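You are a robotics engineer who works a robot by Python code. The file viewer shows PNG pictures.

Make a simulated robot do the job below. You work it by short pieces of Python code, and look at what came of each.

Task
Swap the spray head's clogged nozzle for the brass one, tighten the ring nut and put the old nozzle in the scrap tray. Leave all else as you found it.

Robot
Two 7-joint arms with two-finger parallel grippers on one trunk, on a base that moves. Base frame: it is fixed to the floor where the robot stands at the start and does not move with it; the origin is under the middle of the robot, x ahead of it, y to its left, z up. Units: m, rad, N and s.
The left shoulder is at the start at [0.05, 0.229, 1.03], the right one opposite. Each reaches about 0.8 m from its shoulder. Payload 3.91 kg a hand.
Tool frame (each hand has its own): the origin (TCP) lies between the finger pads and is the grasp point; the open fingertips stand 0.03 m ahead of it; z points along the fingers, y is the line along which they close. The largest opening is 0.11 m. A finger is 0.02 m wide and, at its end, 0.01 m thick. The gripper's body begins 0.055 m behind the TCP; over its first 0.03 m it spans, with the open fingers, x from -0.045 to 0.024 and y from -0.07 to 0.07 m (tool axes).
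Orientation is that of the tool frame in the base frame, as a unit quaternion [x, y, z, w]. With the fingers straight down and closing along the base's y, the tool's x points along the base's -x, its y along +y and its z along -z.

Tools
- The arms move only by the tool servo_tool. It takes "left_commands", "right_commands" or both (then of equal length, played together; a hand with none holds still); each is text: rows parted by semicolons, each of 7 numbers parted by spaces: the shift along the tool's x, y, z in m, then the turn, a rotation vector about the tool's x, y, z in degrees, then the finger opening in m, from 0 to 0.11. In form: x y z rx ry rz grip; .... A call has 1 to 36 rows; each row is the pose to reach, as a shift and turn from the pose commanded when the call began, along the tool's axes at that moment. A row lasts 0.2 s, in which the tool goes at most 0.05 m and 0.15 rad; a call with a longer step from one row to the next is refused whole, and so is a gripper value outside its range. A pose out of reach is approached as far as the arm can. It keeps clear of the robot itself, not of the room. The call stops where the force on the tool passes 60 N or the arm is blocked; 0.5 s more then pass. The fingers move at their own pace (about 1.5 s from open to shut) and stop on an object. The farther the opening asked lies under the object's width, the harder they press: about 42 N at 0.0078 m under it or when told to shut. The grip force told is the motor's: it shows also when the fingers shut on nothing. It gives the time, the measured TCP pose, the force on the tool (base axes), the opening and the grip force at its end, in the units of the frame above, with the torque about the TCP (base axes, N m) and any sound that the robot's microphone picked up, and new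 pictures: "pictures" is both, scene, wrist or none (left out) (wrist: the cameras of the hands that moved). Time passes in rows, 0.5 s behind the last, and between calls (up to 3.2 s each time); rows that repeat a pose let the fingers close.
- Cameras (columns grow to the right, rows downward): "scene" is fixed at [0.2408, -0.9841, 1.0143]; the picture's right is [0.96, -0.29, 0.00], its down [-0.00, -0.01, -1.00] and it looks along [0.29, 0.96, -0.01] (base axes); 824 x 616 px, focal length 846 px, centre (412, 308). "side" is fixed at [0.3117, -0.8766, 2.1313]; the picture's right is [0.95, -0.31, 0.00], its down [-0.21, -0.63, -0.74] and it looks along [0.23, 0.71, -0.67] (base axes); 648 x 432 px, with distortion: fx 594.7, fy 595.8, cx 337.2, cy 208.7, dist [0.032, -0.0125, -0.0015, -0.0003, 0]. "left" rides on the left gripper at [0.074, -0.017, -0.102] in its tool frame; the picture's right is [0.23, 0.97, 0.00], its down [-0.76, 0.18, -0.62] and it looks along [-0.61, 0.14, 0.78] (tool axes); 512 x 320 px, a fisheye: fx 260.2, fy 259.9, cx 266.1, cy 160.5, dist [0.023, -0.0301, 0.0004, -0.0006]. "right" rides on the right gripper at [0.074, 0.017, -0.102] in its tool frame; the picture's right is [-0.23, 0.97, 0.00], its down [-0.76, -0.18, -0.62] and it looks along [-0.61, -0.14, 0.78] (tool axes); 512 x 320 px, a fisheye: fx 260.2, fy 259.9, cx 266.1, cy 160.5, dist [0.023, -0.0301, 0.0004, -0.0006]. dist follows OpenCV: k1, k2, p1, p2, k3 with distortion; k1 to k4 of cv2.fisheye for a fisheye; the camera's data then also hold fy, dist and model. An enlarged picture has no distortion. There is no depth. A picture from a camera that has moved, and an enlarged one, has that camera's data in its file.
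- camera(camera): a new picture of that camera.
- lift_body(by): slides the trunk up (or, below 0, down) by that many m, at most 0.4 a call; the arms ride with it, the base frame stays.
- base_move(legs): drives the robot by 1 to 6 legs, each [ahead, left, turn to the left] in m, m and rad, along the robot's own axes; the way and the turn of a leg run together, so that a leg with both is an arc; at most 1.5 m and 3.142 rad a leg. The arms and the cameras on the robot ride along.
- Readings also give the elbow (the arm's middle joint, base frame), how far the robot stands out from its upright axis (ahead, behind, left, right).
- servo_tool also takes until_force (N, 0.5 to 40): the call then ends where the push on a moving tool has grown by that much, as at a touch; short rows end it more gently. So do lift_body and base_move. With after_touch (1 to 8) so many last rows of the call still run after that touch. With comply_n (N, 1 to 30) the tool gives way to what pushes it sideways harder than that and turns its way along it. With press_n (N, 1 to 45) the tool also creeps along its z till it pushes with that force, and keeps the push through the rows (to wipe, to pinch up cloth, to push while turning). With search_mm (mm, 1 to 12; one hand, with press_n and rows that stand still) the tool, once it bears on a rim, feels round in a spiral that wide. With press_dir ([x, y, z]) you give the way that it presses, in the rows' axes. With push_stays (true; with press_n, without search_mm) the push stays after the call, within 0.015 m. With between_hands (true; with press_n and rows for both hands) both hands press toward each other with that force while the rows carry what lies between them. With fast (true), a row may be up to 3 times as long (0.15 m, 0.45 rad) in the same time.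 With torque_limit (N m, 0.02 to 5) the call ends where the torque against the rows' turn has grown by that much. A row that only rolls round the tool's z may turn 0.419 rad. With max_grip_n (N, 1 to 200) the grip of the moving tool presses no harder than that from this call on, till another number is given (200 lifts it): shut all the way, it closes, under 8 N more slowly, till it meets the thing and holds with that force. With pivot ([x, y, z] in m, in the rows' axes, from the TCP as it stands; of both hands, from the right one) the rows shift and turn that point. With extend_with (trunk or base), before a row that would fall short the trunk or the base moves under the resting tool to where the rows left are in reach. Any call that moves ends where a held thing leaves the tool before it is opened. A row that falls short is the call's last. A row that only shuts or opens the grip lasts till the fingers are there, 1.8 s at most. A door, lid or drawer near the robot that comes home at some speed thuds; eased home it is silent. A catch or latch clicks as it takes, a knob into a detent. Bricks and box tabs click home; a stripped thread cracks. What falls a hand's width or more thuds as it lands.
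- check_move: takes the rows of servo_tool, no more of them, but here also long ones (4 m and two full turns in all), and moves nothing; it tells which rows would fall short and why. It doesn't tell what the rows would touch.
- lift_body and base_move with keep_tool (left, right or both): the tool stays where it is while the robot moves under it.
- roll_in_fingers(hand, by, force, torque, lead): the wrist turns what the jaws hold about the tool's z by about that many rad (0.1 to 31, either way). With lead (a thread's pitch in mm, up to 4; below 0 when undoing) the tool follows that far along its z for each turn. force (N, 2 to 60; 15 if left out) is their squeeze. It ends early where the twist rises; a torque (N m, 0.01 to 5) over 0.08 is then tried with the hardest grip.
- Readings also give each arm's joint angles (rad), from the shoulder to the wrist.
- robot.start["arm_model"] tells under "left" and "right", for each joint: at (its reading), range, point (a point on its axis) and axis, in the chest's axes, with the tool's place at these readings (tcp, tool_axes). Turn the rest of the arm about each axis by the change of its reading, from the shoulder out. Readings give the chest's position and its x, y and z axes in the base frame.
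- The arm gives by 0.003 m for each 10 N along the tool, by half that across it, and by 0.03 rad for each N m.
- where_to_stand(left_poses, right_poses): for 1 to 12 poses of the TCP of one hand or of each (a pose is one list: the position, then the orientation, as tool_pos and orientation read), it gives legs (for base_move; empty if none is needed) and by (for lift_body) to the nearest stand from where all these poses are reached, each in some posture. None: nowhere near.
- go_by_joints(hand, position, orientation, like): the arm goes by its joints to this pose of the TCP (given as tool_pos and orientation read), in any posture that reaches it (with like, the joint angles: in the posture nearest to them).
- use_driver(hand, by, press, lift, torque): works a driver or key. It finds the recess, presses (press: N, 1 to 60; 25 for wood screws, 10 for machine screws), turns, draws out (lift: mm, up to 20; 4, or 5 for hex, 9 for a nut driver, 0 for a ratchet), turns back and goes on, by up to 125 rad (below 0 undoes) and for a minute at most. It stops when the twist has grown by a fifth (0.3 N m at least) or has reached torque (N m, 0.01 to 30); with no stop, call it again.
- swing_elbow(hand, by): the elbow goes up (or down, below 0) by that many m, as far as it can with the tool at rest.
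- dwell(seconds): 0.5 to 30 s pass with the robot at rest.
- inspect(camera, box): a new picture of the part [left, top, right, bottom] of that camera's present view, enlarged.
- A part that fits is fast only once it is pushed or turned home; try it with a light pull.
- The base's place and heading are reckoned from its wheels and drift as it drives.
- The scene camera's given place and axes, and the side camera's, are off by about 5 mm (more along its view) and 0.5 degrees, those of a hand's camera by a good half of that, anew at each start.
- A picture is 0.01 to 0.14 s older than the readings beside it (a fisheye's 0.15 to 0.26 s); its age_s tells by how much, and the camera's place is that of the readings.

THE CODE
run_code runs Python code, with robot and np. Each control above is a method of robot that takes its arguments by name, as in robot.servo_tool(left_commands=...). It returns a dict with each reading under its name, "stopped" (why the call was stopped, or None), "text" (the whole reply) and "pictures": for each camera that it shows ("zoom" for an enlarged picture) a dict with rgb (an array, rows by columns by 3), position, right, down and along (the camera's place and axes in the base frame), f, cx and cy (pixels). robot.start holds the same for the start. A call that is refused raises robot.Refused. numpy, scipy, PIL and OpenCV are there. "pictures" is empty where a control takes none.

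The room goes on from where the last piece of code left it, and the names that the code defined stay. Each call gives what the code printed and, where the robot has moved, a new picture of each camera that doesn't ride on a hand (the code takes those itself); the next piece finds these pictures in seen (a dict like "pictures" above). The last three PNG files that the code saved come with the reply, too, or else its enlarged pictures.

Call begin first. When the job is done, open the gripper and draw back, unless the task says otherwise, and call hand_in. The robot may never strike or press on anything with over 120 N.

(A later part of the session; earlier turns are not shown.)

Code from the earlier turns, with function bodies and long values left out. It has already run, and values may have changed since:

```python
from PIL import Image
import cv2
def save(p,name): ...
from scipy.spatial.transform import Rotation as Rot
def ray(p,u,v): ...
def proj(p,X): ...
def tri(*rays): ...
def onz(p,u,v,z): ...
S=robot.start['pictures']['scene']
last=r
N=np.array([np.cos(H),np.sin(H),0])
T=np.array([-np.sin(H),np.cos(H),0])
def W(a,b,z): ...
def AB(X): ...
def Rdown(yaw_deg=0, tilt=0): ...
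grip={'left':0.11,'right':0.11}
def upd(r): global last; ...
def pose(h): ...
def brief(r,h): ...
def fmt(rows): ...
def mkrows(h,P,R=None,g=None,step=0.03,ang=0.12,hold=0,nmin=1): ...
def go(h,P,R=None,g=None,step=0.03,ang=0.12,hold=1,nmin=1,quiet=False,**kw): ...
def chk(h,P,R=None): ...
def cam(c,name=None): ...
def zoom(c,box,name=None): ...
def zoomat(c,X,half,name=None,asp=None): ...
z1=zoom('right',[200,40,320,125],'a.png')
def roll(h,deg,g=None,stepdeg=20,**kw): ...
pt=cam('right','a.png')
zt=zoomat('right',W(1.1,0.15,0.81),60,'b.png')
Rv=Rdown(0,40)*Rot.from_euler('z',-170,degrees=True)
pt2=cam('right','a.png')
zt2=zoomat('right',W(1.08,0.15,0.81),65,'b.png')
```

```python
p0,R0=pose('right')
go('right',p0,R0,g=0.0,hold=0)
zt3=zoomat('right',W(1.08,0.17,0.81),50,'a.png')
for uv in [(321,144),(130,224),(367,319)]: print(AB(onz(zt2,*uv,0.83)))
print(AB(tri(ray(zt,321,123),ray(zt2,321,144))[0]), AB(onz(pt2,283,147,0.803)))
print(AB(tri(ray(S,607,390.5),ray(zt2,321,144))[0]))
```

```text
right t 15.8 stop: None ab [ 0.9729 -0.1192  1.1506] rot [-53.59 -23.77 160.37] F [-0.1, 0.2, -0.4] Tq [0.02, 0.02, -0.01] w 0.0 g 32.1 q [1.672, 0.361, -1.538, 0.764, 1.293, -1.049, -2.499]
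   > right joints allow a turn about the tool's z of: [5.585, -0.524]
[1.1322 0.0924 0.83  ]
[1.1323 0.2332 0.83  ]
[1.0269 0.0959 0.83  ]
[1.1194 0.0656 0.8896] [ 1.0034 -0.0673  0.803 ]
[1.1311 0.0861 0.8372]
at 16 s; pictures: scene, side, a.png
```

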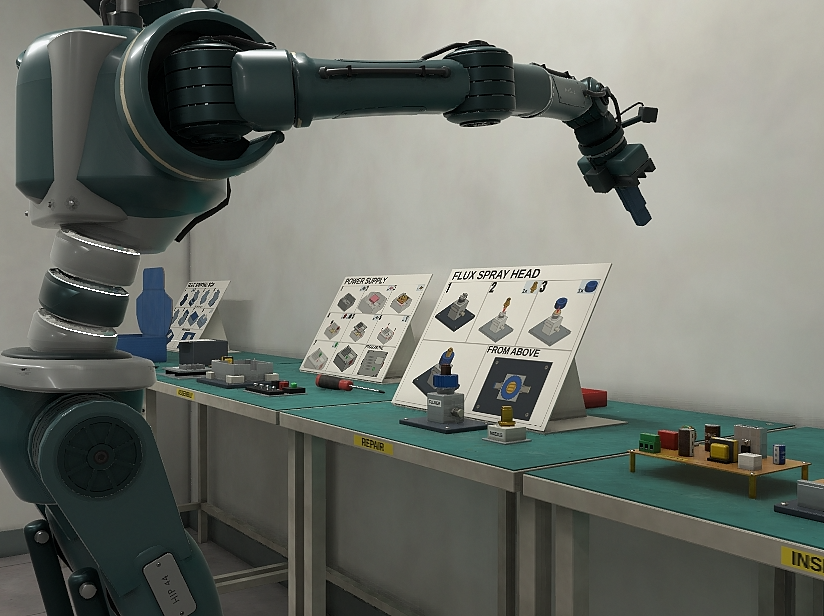

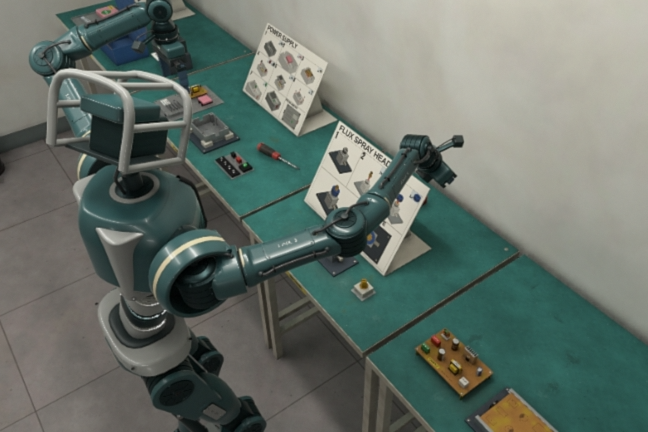

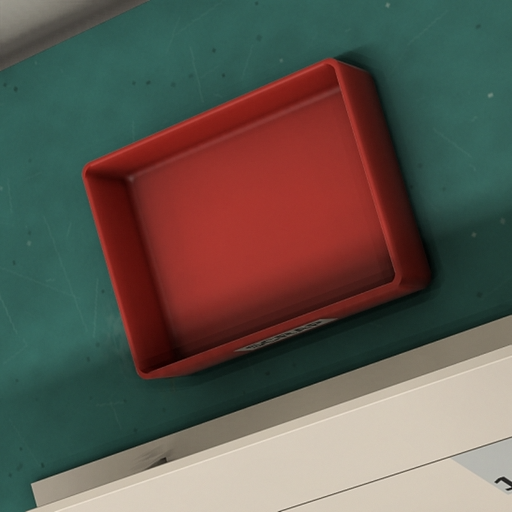

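```python
for uv in [(334,58),(82,170),(140,379),(398,282)]: print(AB(onz(zt3,*uv,0.833)))
print(AB(tri(ray(S,607,390.5),ray(zt3,334,58))[0]))
zoom('right',[140,140,210,185],'a.png')
go('right',W(0.72,-0.08,1.2),Rdown(0,0)*Rot.from_euler('z',-170,degrees=True),g=0.07)
roll('right',170)
```

```text
[1.1505 0.0983 0.833 ]
[1.1492 0.2431 0.833 ]
[1.0447 0.2433 0.833 ]
[1.0457 0.0994 0.833 ]
[1.1496 0.098  0.8343]
right t 18.2 stop: None ab [ 0.7182 -0.0787  1.1996] rot [ -0.   -0.  169.4] F [0.3, -0.1, 0.0] Tq [-0.01, 0.01, 0.0] w 0.0702 g 0.0 q [1.873, 0.623, -1.503, 1.485, 1.799, -1.831, -2.059]
   > right joints allow a turn about the tool's z of: [5.411, -0.873]
right t 20.7 stop: None ab [ 0.7196 -0.0787  1.1985] rot [ 0.04 -0.23 -0.33] F [0.7, 0.1, -1.2] Tq [0.02, 0.0, -0.01] w 0.0702 g 0.1 q [2.021, 0.616, -1.735, 1.489, 1.925, -1.702, 0.869]
   > right joints allow a turn about the tool's z of: [2.443, -3.84]
at 21 s; pictures: scene, side, a.png
```

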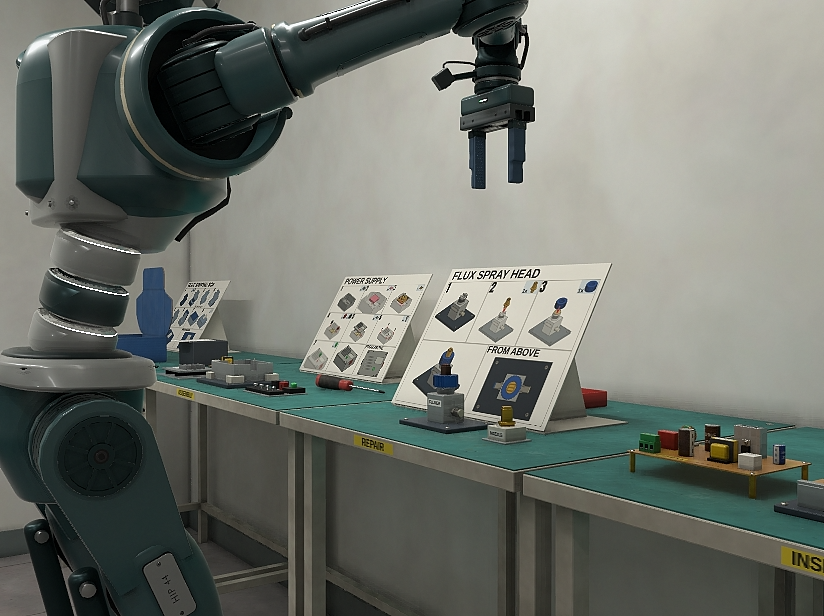

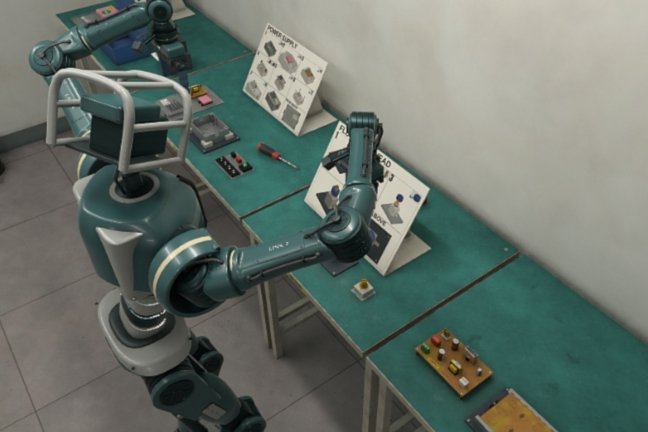

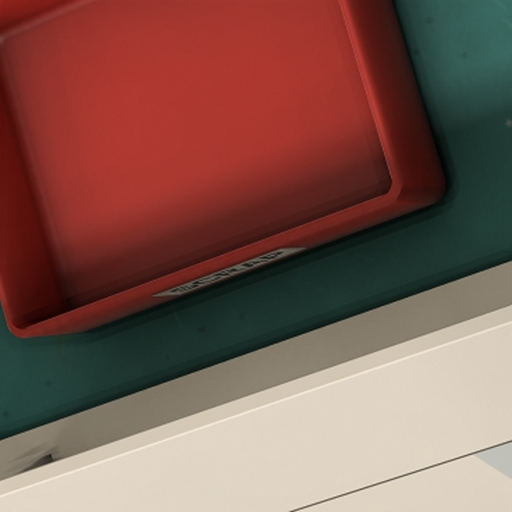

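```python
r=upd(robot.lift_body(by=-0.12)); brief(r,'right')
def settle(h='right',s=0.6,quiet=False):
    r=upd(robot.dwell(seconds=s))
    if not quiet: brief(r,h)
    return r
HEAD=W(0.754,0.081,0.87)
go('right',W(0.754,0.081,0.97),Rdown(0),g=0.11)
settle()
views=[]
def view(h,X,half,name=None):
    z=zoomat(h,X,half,name); p,R=pose(h)
    z['tp']=p; z['tR']=R; z['h']=h
    views.append(z); print('view',len(views)-1); return z
view('right',W(0.754,0.081,0.83),95,'a.png')
view('right',W(0.754,0.081,0.885),40,'b.png')
```

```text
right t 22.7 stop: None ab [ 0.7193 -0.077   1.082 ] rot [ 0.15 -0.21 -0.33] F [0.2, -0.1, 0.8] Tq [-0.01, -0.04, 0.03] w 0.0702 g 0.1 q [2.025, 0.616, -1.735, 1.485, 1.929, -1.703, 0.869]
right t 24.7 stop: None ab [0.7544 0.0797 0.9654] rot [-0.23 -0.04  0.14] F [1.4, -0.8, -0.4] Tq [0.01, 0.01, 0.0] w 0.1103 g 0.0 q [1.801, 0.166, -1.789, 1.196, 1.847, -1.494, 0.99]
   > right joints allow a turn about the tool's z of: [2.094, -4.014]
right t 25.3 stop: None ab [0.7544 0.0798 0.9656] rot [-0.09 -0.13  0.14] F [0.2, -0.5, 0.4] Tq [-0.01, -0.02, -0.05] w 0.1103 g 0.0 q [1.801, 0.168, -1.789, 1.197, 1.847, -1.494, 0.991]
view 0
view 1
at 25 s; pictures: scene, side, a.png, b.png
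```

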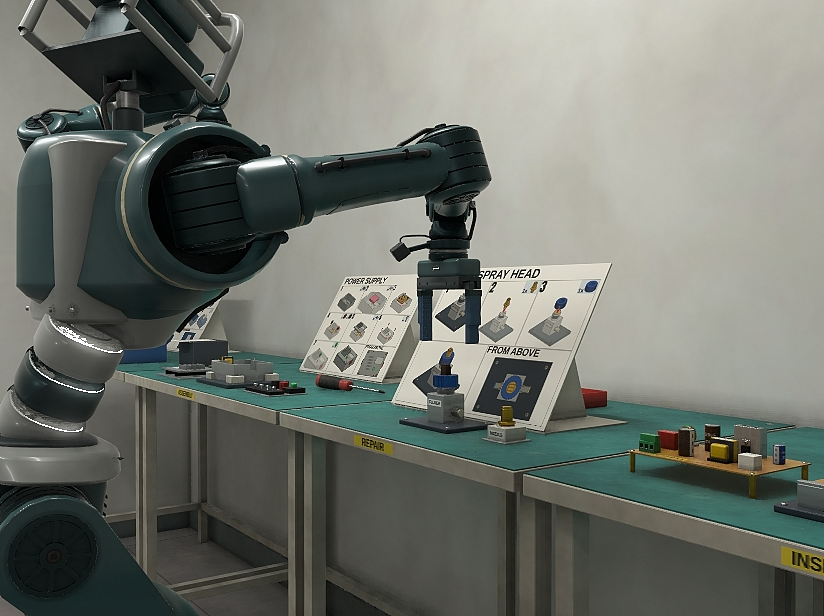

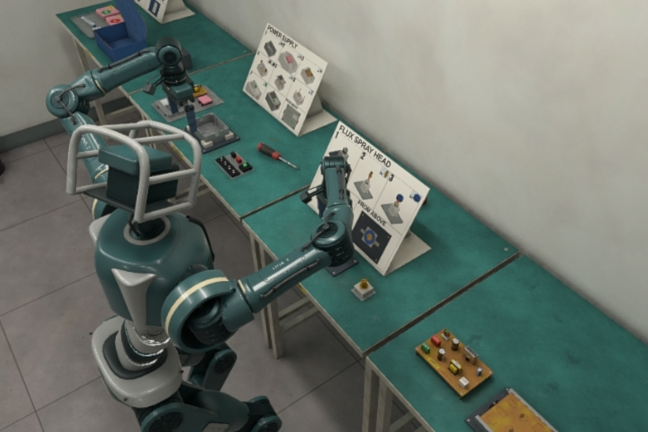

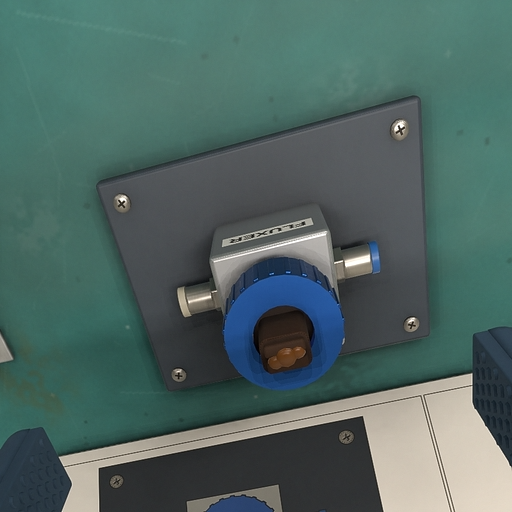

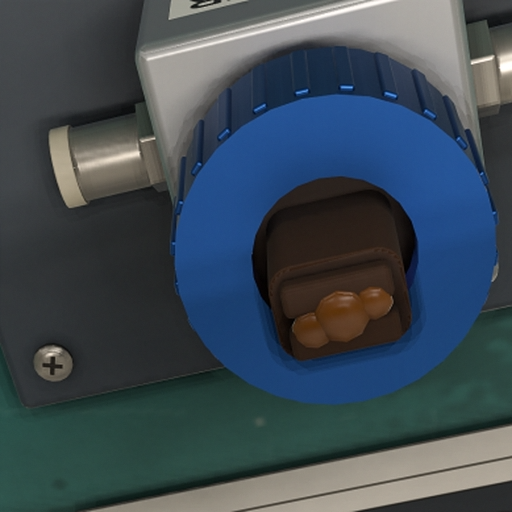

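```python
for yaw,nm in [(80,'a.png'),(160,'b.png')]:
    go('right',W(0.754,0.081,0.97),Rdown(yaw),ang=0.14,quiet=True); settle()
    view('right',W(0.754,0.081,0.83),95,nm)
go('right',W(0.754,0.081,0.97),Rdown(0),ang=0.14,quiet=True)
go('right',W(0.754,0.081,0.97),Rdown(-80),ang=0.14,quiet=True); settle()
view('right',W(0.754,0.081,0.83),95,'c.png')
```

```text
right t 28.2 stop: None ab [0.7523 0.081  0.9712] rot [ 0.08  0.27 79.72] F [1.0, 0.0, -0.3] Tq [-0.03, 0.03, 0.04] w 0.1103 g 0.1 q [1.754, 0.178, -1.693, 1.199, 1.773, -1.555, -0.384]
view 2
right t 31.4 stop: None ab [0.755  0.0799 0.969 ] rot [  0.03  -0.16 160.23] F [0.0, 0.0, 0.1] Tq [-0.01, 0.05, 0.0] w 0.1103 g 0.1 q [1.693, 0.18, -1.614, 1.194, 1.691, -1.593, -1.784]
view 3
right t 39.2 stop: None ab [0.7541 0.0808 0.9694] rot [  0.25   0.04 -79.99] F [-0.2, -0.3, 0.2] Tq [-0.01, 0.01, 0.01] w 0.1103 g 0.2 q [1.864, 0.15, -1.887, 1.197, 1.941, -1.436, 2.37]
view 4
at 39 s; pictures: scene, side, a.png, b.png, c.png
```

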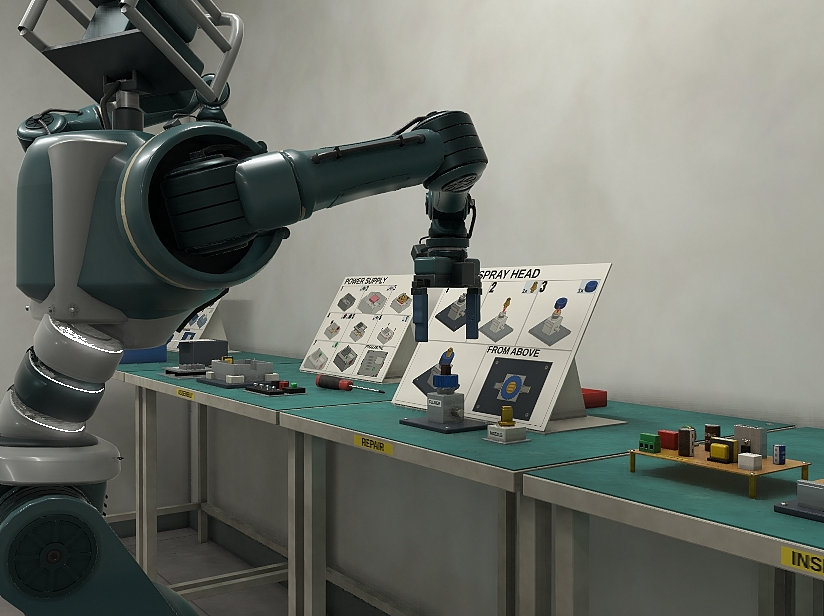

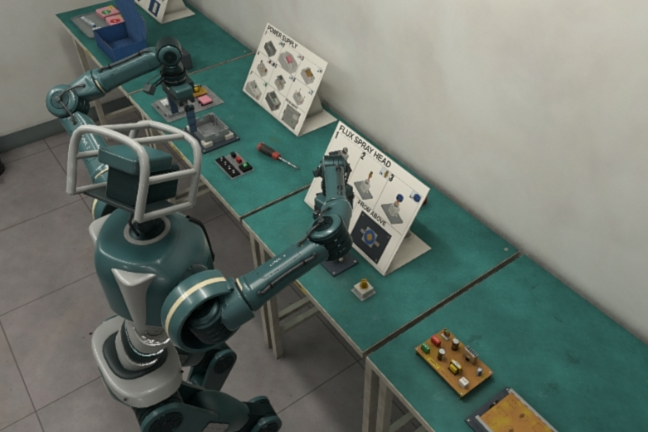

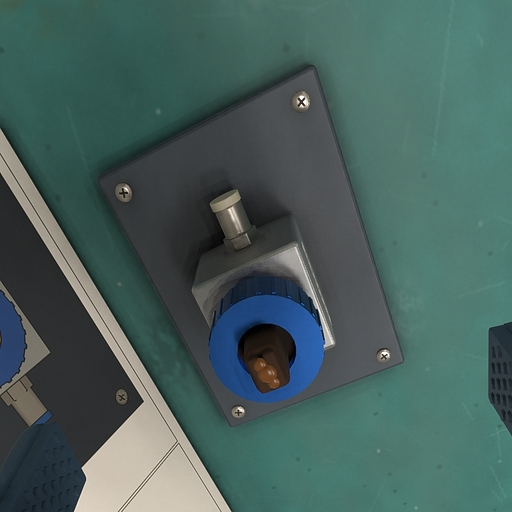

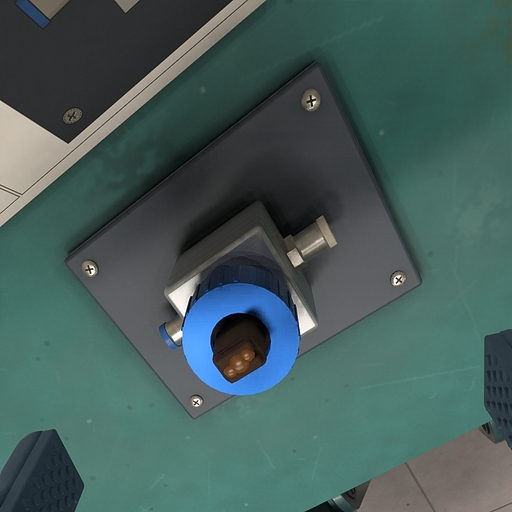

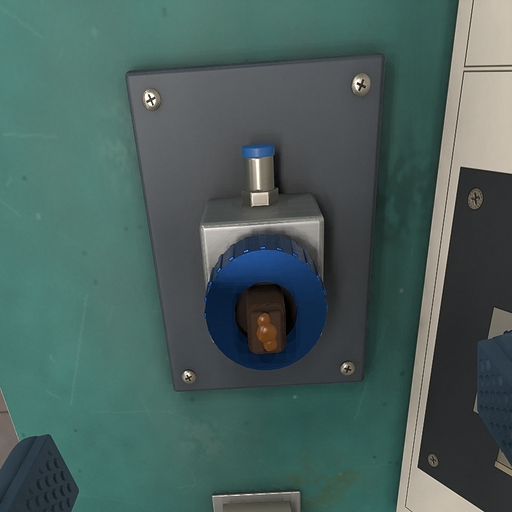

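```python
from scipy.optimize import least_squares
obs={0:dict(FR=(121.5,203),FL=(400,129.5),BR=(178.5,375),BL=(411.5,324.5)),
2:dict(BR=(123.5,192.5),FR=(301.5,101),BL=(238,412),FL=(383.5,355.5)),
3:dict(BL=(90,268.5),BR=(311,100),FR=(398,278.5),FL=(196,402)),
4:dict(FL=(151,99),BL=(361,84),FR=(188,376),BR=(348,368))}
z1['tp']=np.array([0.6026,0.332,1.1205]); z1['tR']=Rot.from_quat([-0.159,0.987,0,0]); z1['h']='right'; views.append(z1)
obs[5]=dict(FR=(90,215),FL=(360.5,149),BR=(149.5,383.5),BL=(393,330))
names=['FR','FL','BR','BL']
def corr(v,c):
    R=v['tR']; dR=R*Rot.from_rotvec(c[3:6])*R.inv()
    q=dict(v); q['position']=v['position']+R.apply(c[:3])
    for k in('right','down','along'): q[k]=dR.apply(v[k])
    return q
for n in names:
    X,e=tri(*[ray(views[i],*obs[i][n]) for i in obs]); print(n,AB(X),e)
def res(x):
    out=[]
    for i in obs:
        q=corr(views[i],x[:6])
        for k,n in enumerate(names):
            out+=list((proj(q,x[6+3*k:9+3*k])-obs[i][n])/1.0)
    out+=list(x[:3]/0.003)+list(x[3:6]/0.005)
    return np.array(out)
x0=np.concatenate([np.zeros(6)]+[tri(*[ray(views[i],*obs[i][n]) for i in obs])[0] for n in names])
s=least_squares(res,x0,x_scale=0.001); CAL={'right':s.x[:6],'left':np.zeros(6)}
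print(s.x[:6],np.round(s.fun,1))
P=s.x[6:].reshape(4,3)
for n,X in zip(names,P): print(n,AB(X))
print('centre',AB(P.mean(0)))
d=(P[1]+P[3]-P[0]-P[2]); print('yaw',np.degrees(np.arctan2(-d@N,d@T)))
for v in views[:5]: print(v['tR'].inv().apply(v['position']-v['tp']))
```

```text
FR [0.7177 0.034  0.8125] [0.0015 0.0027 0.0019 0.0019 0.0021]
FL [0.7175 0.1436 0.8124] [0.0012 0.0023 0.0021 0.0022 0.0027]
BR [0.7941 0.0341 0.8126] [0.0015 0.0026 0.0023 0.0023 0.0025]
BL [0.794  0.1439 0.8118] [0.0011 0.0021 0.0024 0.0022 0.0027]
[-0.0014 -0.0015 -0.0005 -0.0002  0.0093  0.0053] [-0.4 -0.4 -0.6  0.2 -0.3  0.4 -0.   0.3 -0.9  1.8  0.2  1.7  0.4  1.7
  0.3  1.3  1.8 -0.5  1.2 -0.8  1.  -1.2  0.8 -1.2 -0.2  0.1 -0.1 -0.8
 -1.2 -0.3 -0.9 -0.5  0.2 -0.9 -0.6 -0.2 -0.1 -0.4 -0.2  0.2 -0.5 -0.5
 -0.2 -0.   1.9  1.1]
FR [0.7168 0.0329 0.8088]
FL [0.7173 0.1436 0.8092]
BR [0.794  0.0327 0.8089]
BL [0.7945 0.1435 0.8088]
centre [0.7556 0.0882 0.8089]
yaw -0.26769181148598137
[ 0.0748  0.0161 -0.1041]
[ 0.0748  0.0161 -0.1041]
[ 0.0765  0.0177 -0.1029]
[ 0.0731  0.0181 -0.104 ]
[ 0.0729  0.0161 -0.1036]
at 39 s; pictures: none, as the robot has not moved
```

```python
def camR(v): return Rot.from_matrix(np.array([v['right'],v['down'],v['along']]).T)
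RC=[v['tR'].inv()*camR(v) for v in views[:5]]
for r_ in RC: print(r_.as_rotvec(degrees=True))
for k in('right','left'):
    v=robot.start['pictures'][k]; R=Rot.from_quat(robot.start[k+'_orientation'])
    print(k,(R.inv()*camR(v)).as_rotvec(degrees=True),R.inv().apply(v['position']-np.array(robot.start[k+'_tool_pos'])))
print(robot.start['arm_model']['right']['tcp'],robot.start['chest position'])
# repeated readings at rest
for i in range(3):
    r=settle(quiet=True); c=cam('right'); print(r['right_tool_pos'],r['right_orientation'],c['position'],r['chest position'])
# nut top circle
def bluemask(v):
    a=v['rgb'].astype(int); return (a[...,2]-a[...,0]>45)&(a[...,2]-a[...,1]>25)
def drawcirc(img,q,C,r,col=(255,255,0),n=36):
    for t in np.linspace(0,2*np.pi,n,endpoint=False):
        u,v=proj(q,C+r*np.array([np.cos(t),np.sin(t),0])); 
        if 0<=u<img.shape[1] and 0<=v<img.shape[0]: cv2.circle(img,(int(round(u)),int(round(v))),1,col,-1)
cs={0:(284,333),2:(266,348),3:(241,340),4:(266,310)}
X,e=tri(*[ray(corr(views[i],CAL['right']),*cs[i]) for i in cs]); print(AB(X),e)
NUT=X
ims=[]
for i in (0,2,3,4):
    q=corr(views[i],CAL['right']); im=q['rgb'].astype(np.uint8).copy(); drawcirc(im,q,NUT,0.0195); drawcirc(im,q,NUT,0.010,n=18)
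    u,v=proj(q,NUT).astype(int); ims.append(cv2.resize(im[v-90:v+90,u-90:u+90],None,fx=2.5,fy=2.5))
Image.fromarray(np.vstack([np.hstack(ims[:2]),np.hstack(ims[2:])])).save('a.png')
```

```text
[-27.2445 -34.3474  98.7875]
[-27.2445 -34.3474  98.7875]
[-27.4624 -34.524   98.7432]
[-27.4107 -34.6724  98.7536]
[-27.4334 -34.6196  98.6737]
right [-27.3518 -34.654   98.8802] [ 0.0743  0.0164 -0.1037]
left [-32.6049 -25.6568  73.694 ] [ 0.0737 -0.0168 -0.1031]
[0.4538, 0.0252, 0.0903] [0.0012, 0.0004, 1.0301]
[0.69, 0.3146, 0.9694] [0.511, 0.859, 0.001, 0.001] [0.6693 0.3861 1.0731] [0.1803, 0.1658, 1.1096]
[0.69, 0.3146, 0.9694] [0.511, 0.859, 0.001, 0.001] [0.6693 0.3861 1.0732] [0.1803, 0.1658, 1.1096]
[0.6901, 0.3146, 0.9694] [0.512, 0.859, 0.001, 0.0] [0.6693 0.386  1.0732] [0.1803, 0.1658, 1.1096]
[0.7556 0.0881 0.8822] [0.0005 0.0008 0.0006 0.0006]
at 41 s; pictures: scene, side, a.png
```

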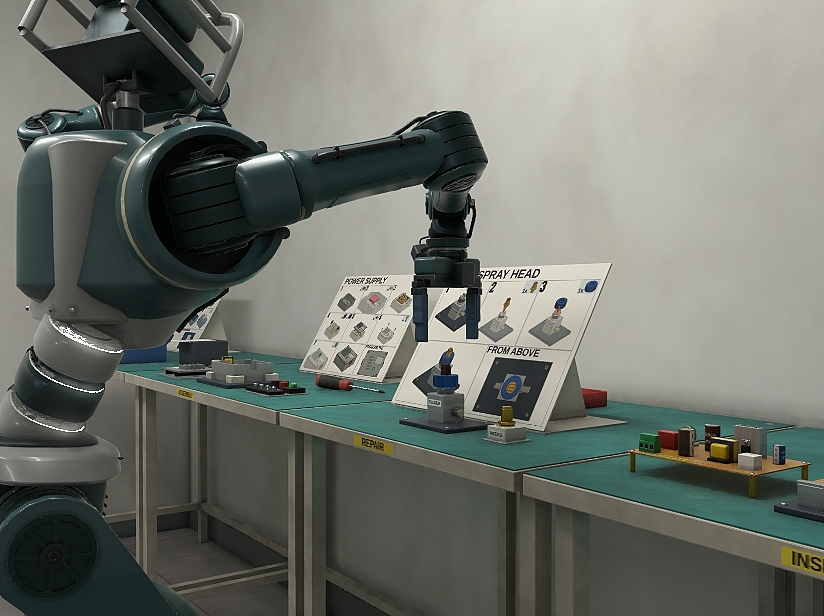

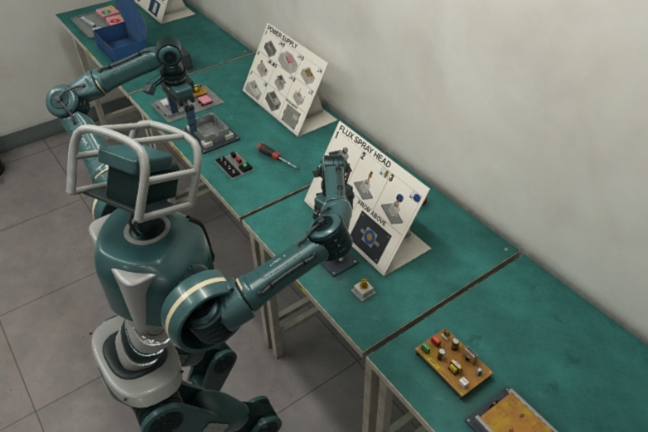

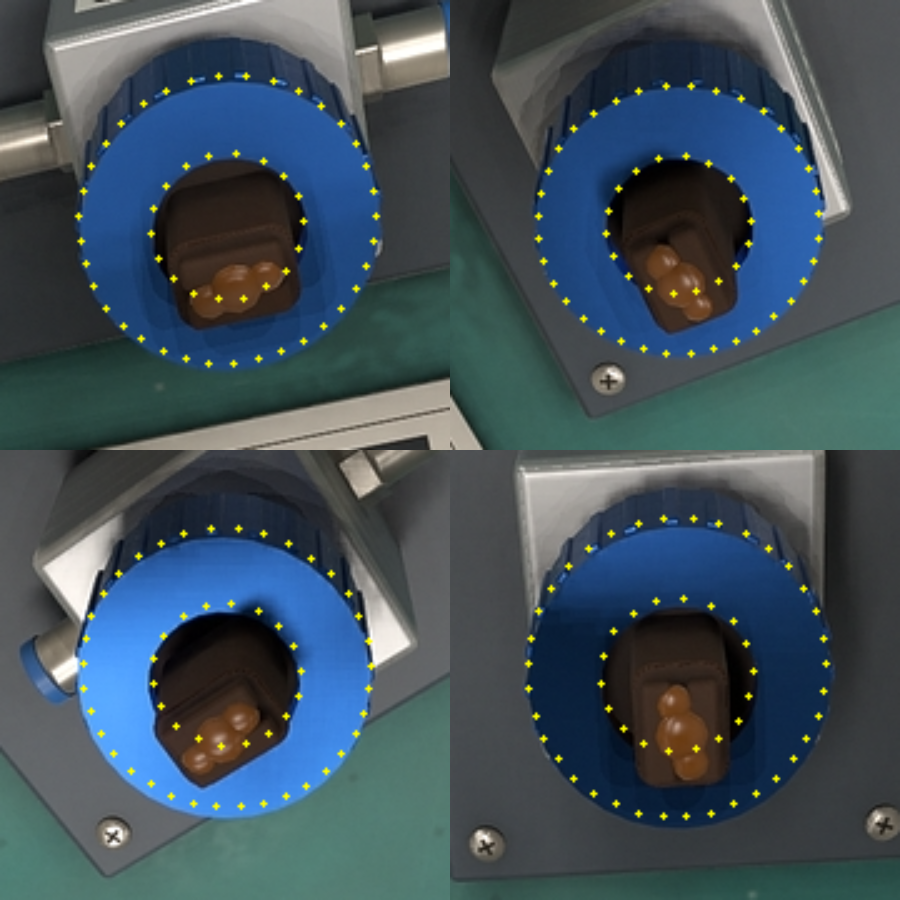

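```python
RCm={'right':Rot.from_rotvec(np.mean([r_.as_rotvec() for r_ in RC[1:]]+[(Rot.from_quat(robot.start['right_orientation']).inv()*camR(robot.start['pictures']['right'])).as_rotvec()],0))}
samples={'right':[],'left':[]}
for v in views[1:5]: samples['right'].append((v['tR'].inv().apply(v['position']-v['tp']),(v['tR'].inv()*camR(v))))
for k in('right','left'):
    v=robot.start['pictures'][k]; R=Rot.from_quat(robot.start[k+'_orientation'])
    samples[k].append((R.inv().apply(v['position']-np.array(robot.start[k+'_tool_pos'])),R.inv()*camR(v)))
def mount(h):
    return np.mean([s_[0] for s_ in samples[h]],0),Rot.concatenate([s_[1] for s_ in samples[h]]).mean()
def cpose(h,add=False):
    v=cam(h)
    if add:
        p,R=pose(h); samples[h].append((R.inv().apply(v['position']-p),R.inv()*camR(v)))
    o,Rm=mount(h); R=camR(v)*Rm.inv(); return v['position']-R.apply(o),R
def cbrief(h,add=False):
    p,R=cpose(h,add); print(h,'campose',AB(p),np.round((R*Rdown().inv()).as_rotvec(degrees=True),2)); return p,R
zs2=zoom('scene',[420,358,470,400],'a.png')
go('right',W(0.741,-0.075,0.95),Rdown(0),quiet=True); settle(); cbrief('right',True)
view('right',W(0.743,-0.075,0.835),45,'b.png')
go('right',W(0.741,-0.075,0.95),Rdown(70),quiet=True); settle(); cbrief('right',True)
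view('right',W(0.743,-0.075,0.835),45,'c.png')
```

```text
right t 44.3 stop: None ab [ 0.7397 -0.0752  0.9488] rot [ 0.19  0.26 -0.33] F [0.3, -0.2, 0.3] Tq [-0.01, -0.04, -0.01] w 0.1103 g 0.0 q [1.815, 0.611, -1.836, 1.51, 1.782, -1.461, 0.866]
right campose [ 0.7396 -0.0753  0.9479] [ 0.23  0.23 -0.28]
view 6
right t 47.5 stop: None ab [ 0.7405 -0.075   0.9516] rot [ 0.02 -0.12 70.15] F [1.1, 0.9, -0.9] Tq [-0.01, -0.01, 0.01] w 0.1103 g 0.1 q [1.777, 0.618, -1.77, 1.508, 1.744, -1.501, -0.358]
right campose [ 0.7403 -0.0756  0.9509] [ 0.04 -0.12 70.1 ]
view 7
at 48 s; pictures: scene, side, a.png, b.png, c.png
```

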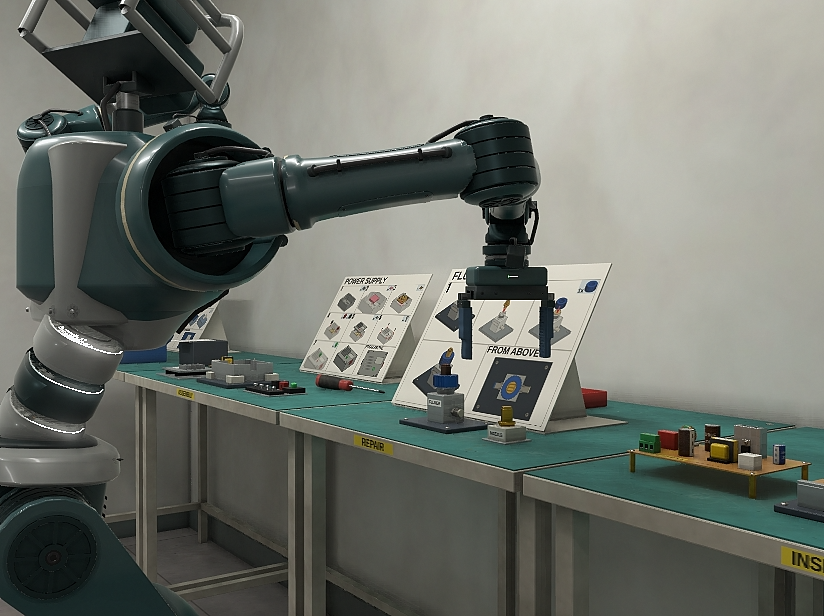

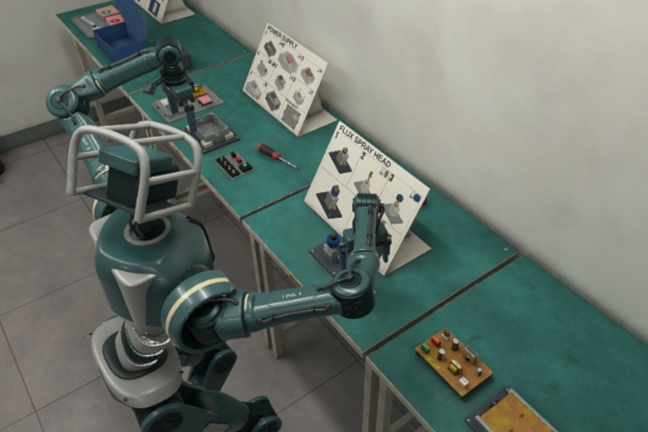

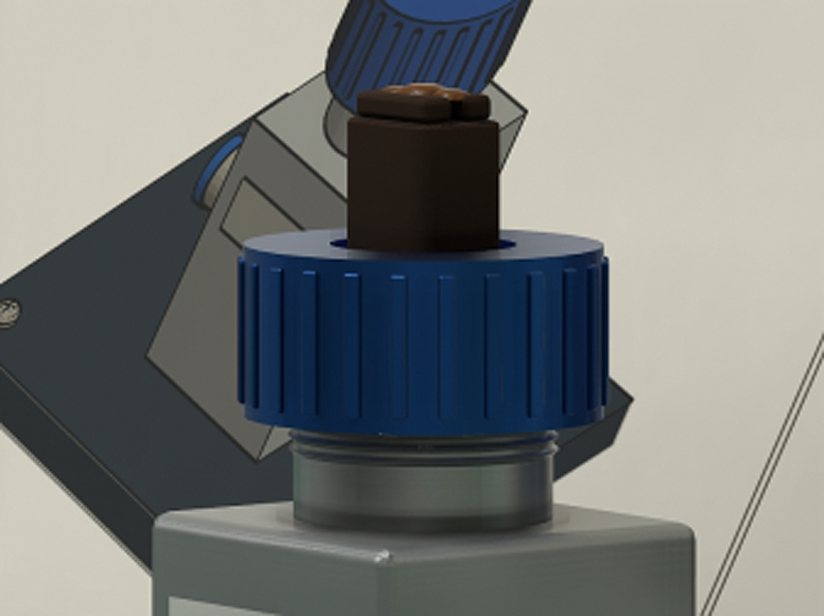

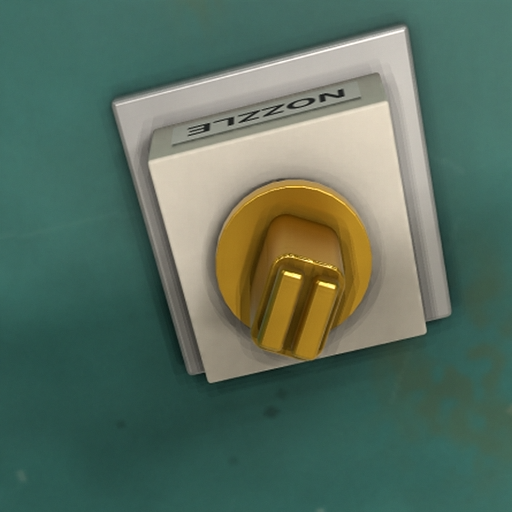

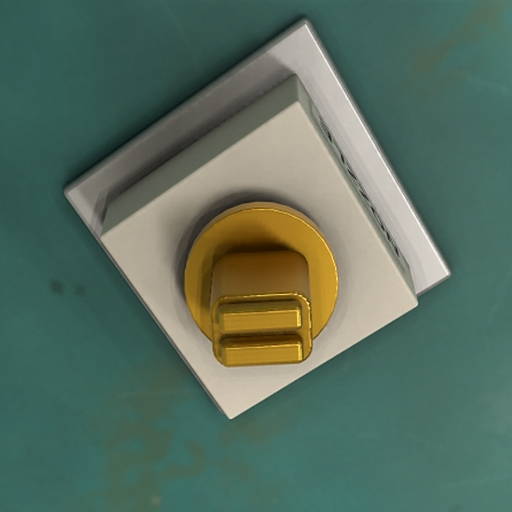

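```python
q6=corr(views[6],CAL['right']);q7=corr(views[7],CAL['right'])
X,e=tri(ray(q6,294,263),ray(q7,261,281)); print('flange',AB(X),e)
X2,e=tri(ray(q6,297,313),ray(q7,261,336)); print('tip',AB(X2),e)
def ortho(q,C,half=0.025,n=500):
    # top view on plane z=C[2]; up = +a, left = +b
    g=(np.arange(n)-(n-1)/2)/(n/2)*half
    A,B=np.meshgrid(-g,-g,indexing='ij')
    X=C+A[...,None]*N+B[...,None]*T
    d=X-q['position']; z=d@q['along']
    u=q['f']*(d@q['right'])/z+q['cx']; v=q['f']*(d@q['down'])/z+q['cy']
    im=cv2.remap(q['rgb'].astype(np.uint8),u.astype(np.float32),v.astype(np.float32),cv2.INTER_CUBIC)
    cv2.line(im,(n//2,0),(n//2,n),(255,0,0),1);cv2.line(im,(0,n//2),(n,n//2),(255,0,0),1)
    return im
Image.fromarray(np.vstack([np.hstack([ortho(q6,X),ortho(q7,X)]),np.hstack([ortho(q6,X2),ortho(q7,X2)])])).save('a.png')
BR_FL=X;BR_TIP=X2
def goc(h,P,R=None,g=None,n=2,tol=0.0003,**kw):
    # move using the camera-derived pose as the base
    for i in range(n):
        p,Rr=cpose(h)
        if R is None: R=Rr
        if i>0 and np.linalg.norm(p-P)<tol and (Rr.inv()*R).magnitude()<0.003: break
        last[h+'_tool_pos']=list(p); last[h+'_orientation']=list(Rr.as_quat())
        r=go(h,P,R,g,quiet=True,hold=2,**kw)
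        if r['stopped']: return r
        r=settle(h,0.5,quiet=True)
    p,Rr=cbrief(h,True)
    print('   F',r[h+'_wrist_force'],'Tq',r[h+'_torque'],'w',r[h+'_gripper_width'],'g',r[h+'_grasp_force'],'q',r[h+'_joint angles'])
    return r
HA,HB=0.7556,0.0882
go('right',W(HA,-0.0,0.97),Rdown(0),g=0.06,quiet=True)
goc('right',W(HA,HB,0.95),Rdown(0))
goc('right',W(HA,HB,0.893),Rdown(0),step=0.015)
zoom('scene',[405,340,485,410],'b.png')
zoomat('right',W(HA,HB,0.875),80,'c.png')
```

```text
flange [ 0.7462 -0.0715  0.8264] [0.0002 0.0002]
tip [ 0.746  -0.0714  0.8496] [0.0006 0.0006]
right campose [0.7563 0.0883 0.9498] [ 0.02 -0.37 -0.27]
   F [-0.1, 0.0, 0.2] Tq [0.01, 0.0, -0.03] w 0.06 g 0.0 q [1.78, 0.134, -1.815, 1.173, 1.84, -1.456, 1.004]
right campose [0.7546 0.0908 0.8924] [-0.3   0.17  0.24]
   F [0.2, 0.4, 0.1] Tq [0.0, 0.03, -0.01] w 0.06 g 0.1 q [1.676, 0.127, -1.843, 1.171, 1.772, -1.382, 1.005]
at 57 s; pictures: scene, side, a.png, b.png, c.png
```

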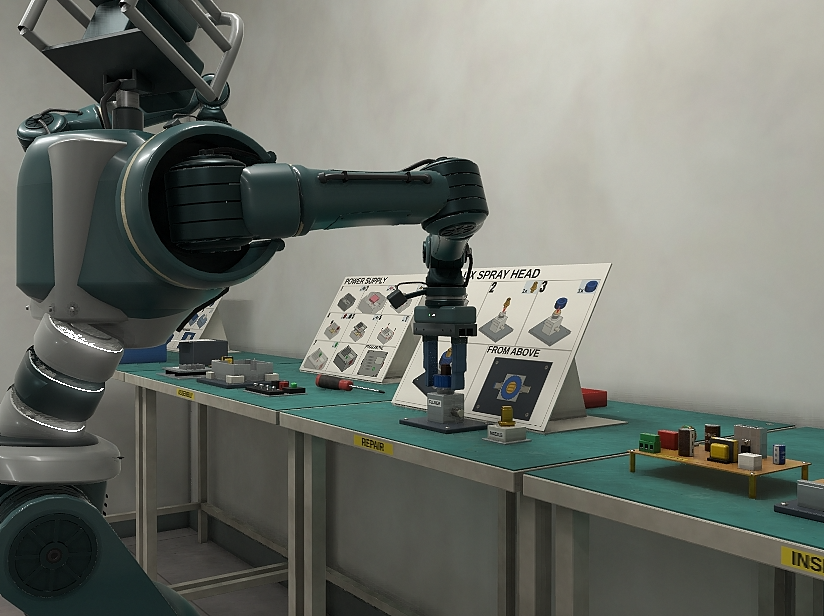

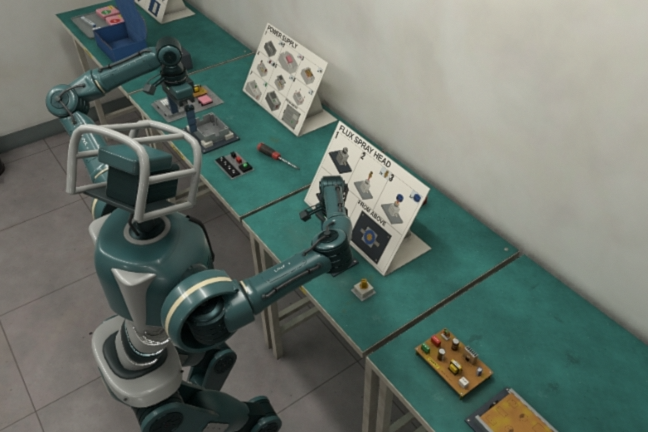

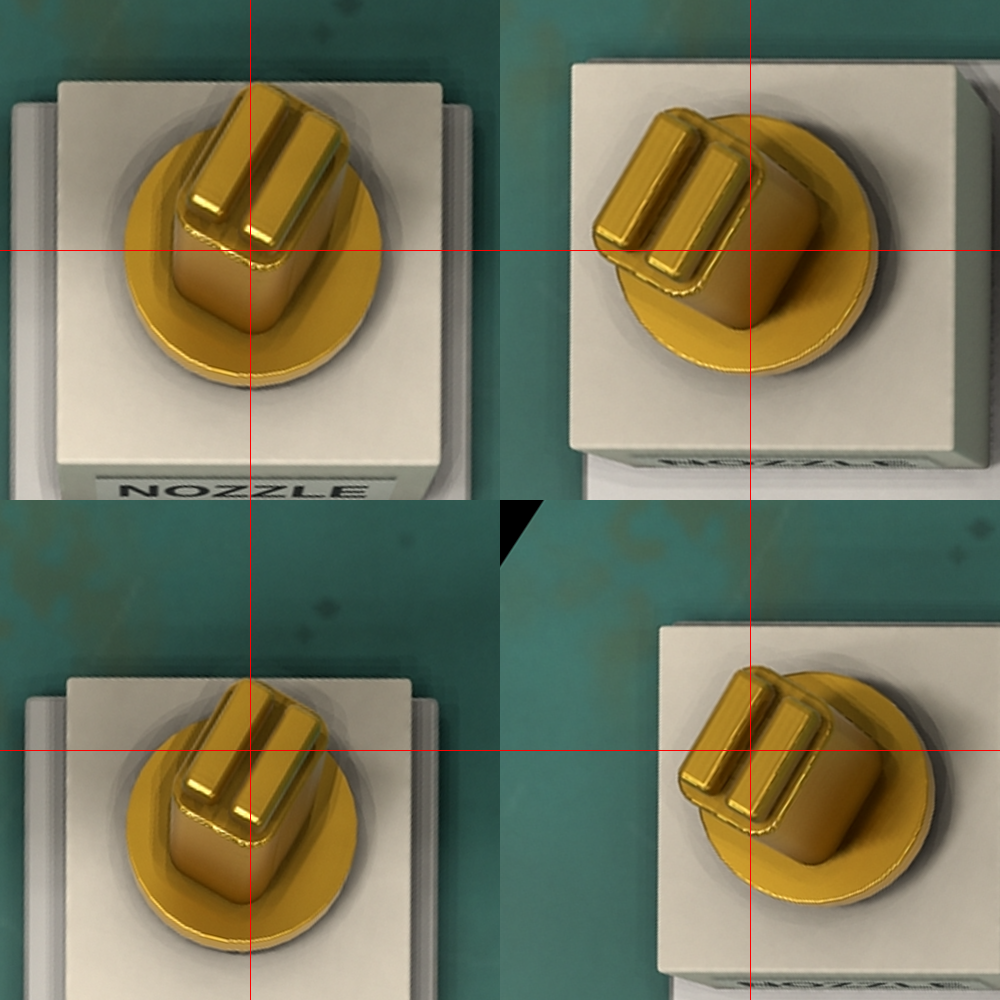

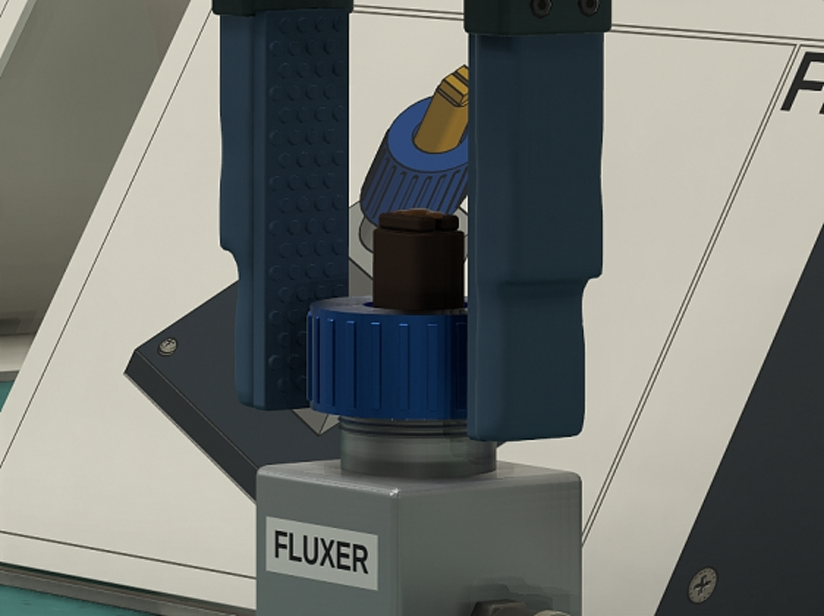

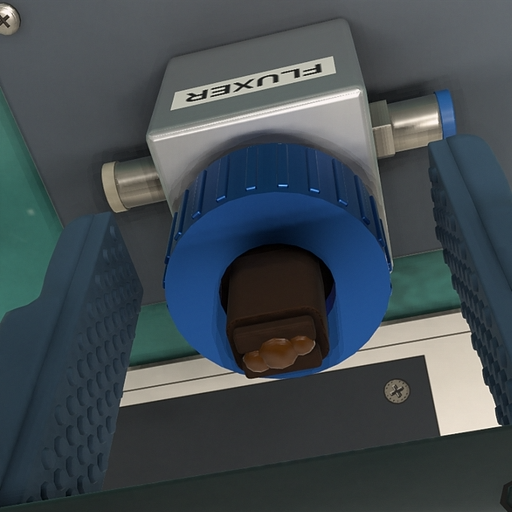

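```python
def toolcam(v,h):
    # camera of picture v expressed in the tool frame (mount + calibration), free of pose noise
    o,Rm=mount(h); c=CAL[h]; M=(Rot.from_rotvec(c[3:6])*Rm).as_matrix()
    q=dict(v); q['position']=o+c[:3]; q['right'],q['down'],q['along']=M[:,0],M[:,1],M[:,2]
    return q
def tortho(q,z,half=0.03,n=600,C=(0,0),circ=()):
    # view along tool z, on tool plane z; up = -x (ahead at yaw 0), left = +y
    g=(np.arange(n)-(n-1)/2)/(n/2)*half
    Xg,Yg=np.meshgrid(g+C[0],-g+C[1],indexing='ij')
    X=np.stack([Xg,Yg,np.full_like(Xg,z)],-1)
    d=X-q['position']; zz=d@q['along']
    u=q['f']*(d@q['right'])/zz+q['cx']; v=q['f']*(d@q['down'])/zz+q['cy']
    im=cv2.remap(q['rgb'].astype(np.uint8),u.astype(np.float32),v.astype(np.float32),cv2.INTER_CUBIC)
    cv2.line(im,(n//2,0),(n//2,n),(255,0,0),1);cv2.line(im,(0,n//2),(n,n//2),(255,0,0),1)
    for r_ in circ: cv2.circle(im,(n//2,n//2),int(round(r_/half*n/2)),(255,255,0),1)
    return im
def fitcirc(q,pts,r=None,z=None,x0=(0,0,0.01,0.0195)):
    def f(x):
        zz=x[2] if z is None else z; rr=x[3] if r is None else r
        Pp=np.array([onz(q,u,v,zz) for u,v in pts])
        return np.concatenate([(np.hypot(Pp[:,0]-x[0],Pp[:,1]-x[1])-rr)*1000,[(x[2]-zz)*1e-3,(x[3]-rr)*1e-3]])
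    s=least_squares(f,x0,x_scale=0.001); x=s.x.copy()
    if z is not None:x[2]=z
    if r is not None:x[3]=r
    return x,np.round(s.fun[:-2],2)
zz=zoom('right',[200,70,330,200],'b.png')
q=toolcam(zz,'right')
Image.fromarray(tortho(q,0.0085,circ=(0.0195,0.01))).save('a.png')
print(mount('right')[0],AB(pose('right')[0]))
for s_ in samples['right']: print(s_[0],s_[1].as_rotvec(degrees=True))
```

```text
[ 0.0743  0.0167 -0.1031] [0.7537 0.0903 0.894 ]
[ 0.0748  0.0161 -0.1041] [-27.2445 -34.3474  98.7875]
[ 0.0765  0.0177 -0.1029] [-27.4624 -34.524   98.7432]
[ 0.0731  0.0181 -0.104 ] [-27.4107 -34.6724  98.7536]
[ 0.0729  0.0161 -0.1036] [-27.4334 -34.6196  98.6737]
[ 0.0743  0.0164 -0.1037] [-27.3518 -34.654   98.8802]
[ 0.0746  0.0167 -0.1025] [-27.4609 -34.5547  98.7113]
[ 0.0751  0.0168 -0.1026] [-27.4011 -34.5794  98.8114]
[ 0.0743  0.0147 -0.1031] [-27.2941 -34.4827  98.7036]
[ 0.0734  0.0172 -0.1015] [-27.358  -34.6074  98.7517]
at 57 s; pictures: b.png, a.png
```

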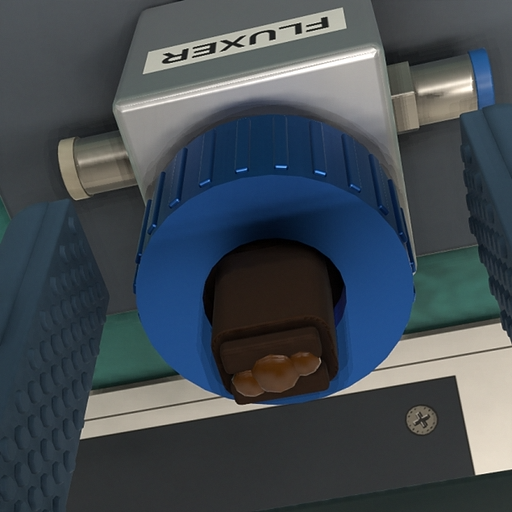

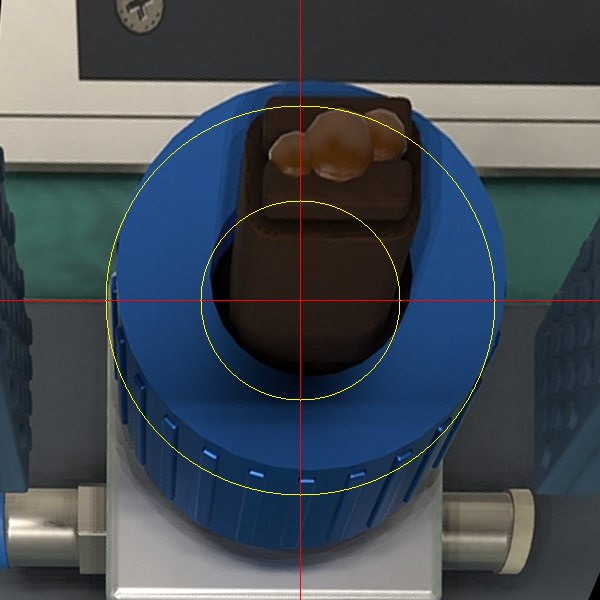

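```python
def rel(h,d=(0,0,0),rv=(0,0,0),g=None,n=None,hold=2,quiet=False,step=0.02,**kw):
    if g is None: g=grip[h]
    grip[h]=g
    d=np.array(d,float);rv=np.array(rv,float)
    if n is None: n=max(1,int(np.ceil(np.linalg.norm(d)/step)),int(np.ceil(np.linalg.norm(rv)/7.5)))
    rows=[list(d*k/n)+list(rv*k/n)+[g] for k in range(1,n+1)]
    rows+=[rows[-1]]*hold
    r=upd(robot.servo_tool(**{h+'_commands':fmt(rows)},**kw))
    if not quiet or r['stopped']: brief(r,h)
    return r
def tF(h,s=1.0):
    r=settle(h,s,quiet=True); R=pose(h)[1]
    F=R.inv().apply(r[h+'_wrist_force']);Tq=R.inv().apply(r[h+'_torque'])
    print('   toolF',np.round(F,2),'toolTq',np.round(Tq,3),'w',r[h+'_gripper_width'],'g',r[h+'_grasp_force']); return F,Tq
rel('right',(-0.002,-0.0015,-0.001),g=0.05); tF('right')
rel('right',g=0.0,max_grip_n=15,hold=4); tF('right')
zz0=zoom('right',[200,70,330,200],'a.png')
rel('right',g=0.05,quiet=True)
rel('right',rv=(0,0,-90),quiet=True); tF('right')
zz1=zoom('right',[200,70,330,200])
rel('right',g=0.0,hold=4); tF('right')
zz2=zoom('right',[200,70,330,200])
Image.fromarray(np.hstack([tortho(toolcam(z_,'right'),0.0095,circ=(0.0195,0.01)) for z_ in (zz0,zz2)])).save('b.png')
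```

```text
right t 58.1 stop: None ab [0.7563 0.088  0.8944] rot [-0.26  0.19  0.25] F [0.0, 0.6, 0.1] Tq [0.02, 0.01, 0.01] w 0.0495 g 0.1 q [1.676, 0.129, -1.841, 1.164, 1.773, -1.386, 0.997]
   > right joints allow a turn about the tool's z of: [2.094, -4.014]
   toolF [ 1.43 -0.47 -0.69] toolTq [-0.028 -0.01  -0.03 ] w 0.0495 g 0.0
right t 61.3 stop: None ab [0.7566 0.0902 0.8934] rot [-0.17  0.32  0.36] F [-1.7, 3.8, -0.9] Tq [-0.04, -0.02, -0.04] w 0.0398 g 12.0 q [1.674, 0.129, -1.84, 1.164, 1.773, -1.384, 0.997]
   > right joints allow a turn about the tool's z of: [2.094, -4.014]
   toolF [-0.25  3.19  1.1 ] toolTq [0.032 0.    0.   ] w 0.0398 g 11.8
   toolF [-0.35 -0.22  0.3 ] toolTq [-0.003  0.009 -0.03 ] w 0.0497 g 0.1
right t 69.4 stop: None ab [0.7573 0.0889 0.8937] rot [-0.15  0.11 90.41] F [-0.1, -0.3, 0.2] Tq [0.01, -0.02, -0.03] w 0.0398 g 12.3 q [1.655, 0.14, -1.784, 1.171, 1.724, -1.421, -0.567]
   > right joints allow a turn about the tool's z of: [3.665, -2.443]
   toolF [ 0.57  0.19 -0.3 ] toolTq [-0.01   0.028  0.05 ] w 0.0398 g 12.9
at 70 s; pictures: scene, side, a.png, b.png
```

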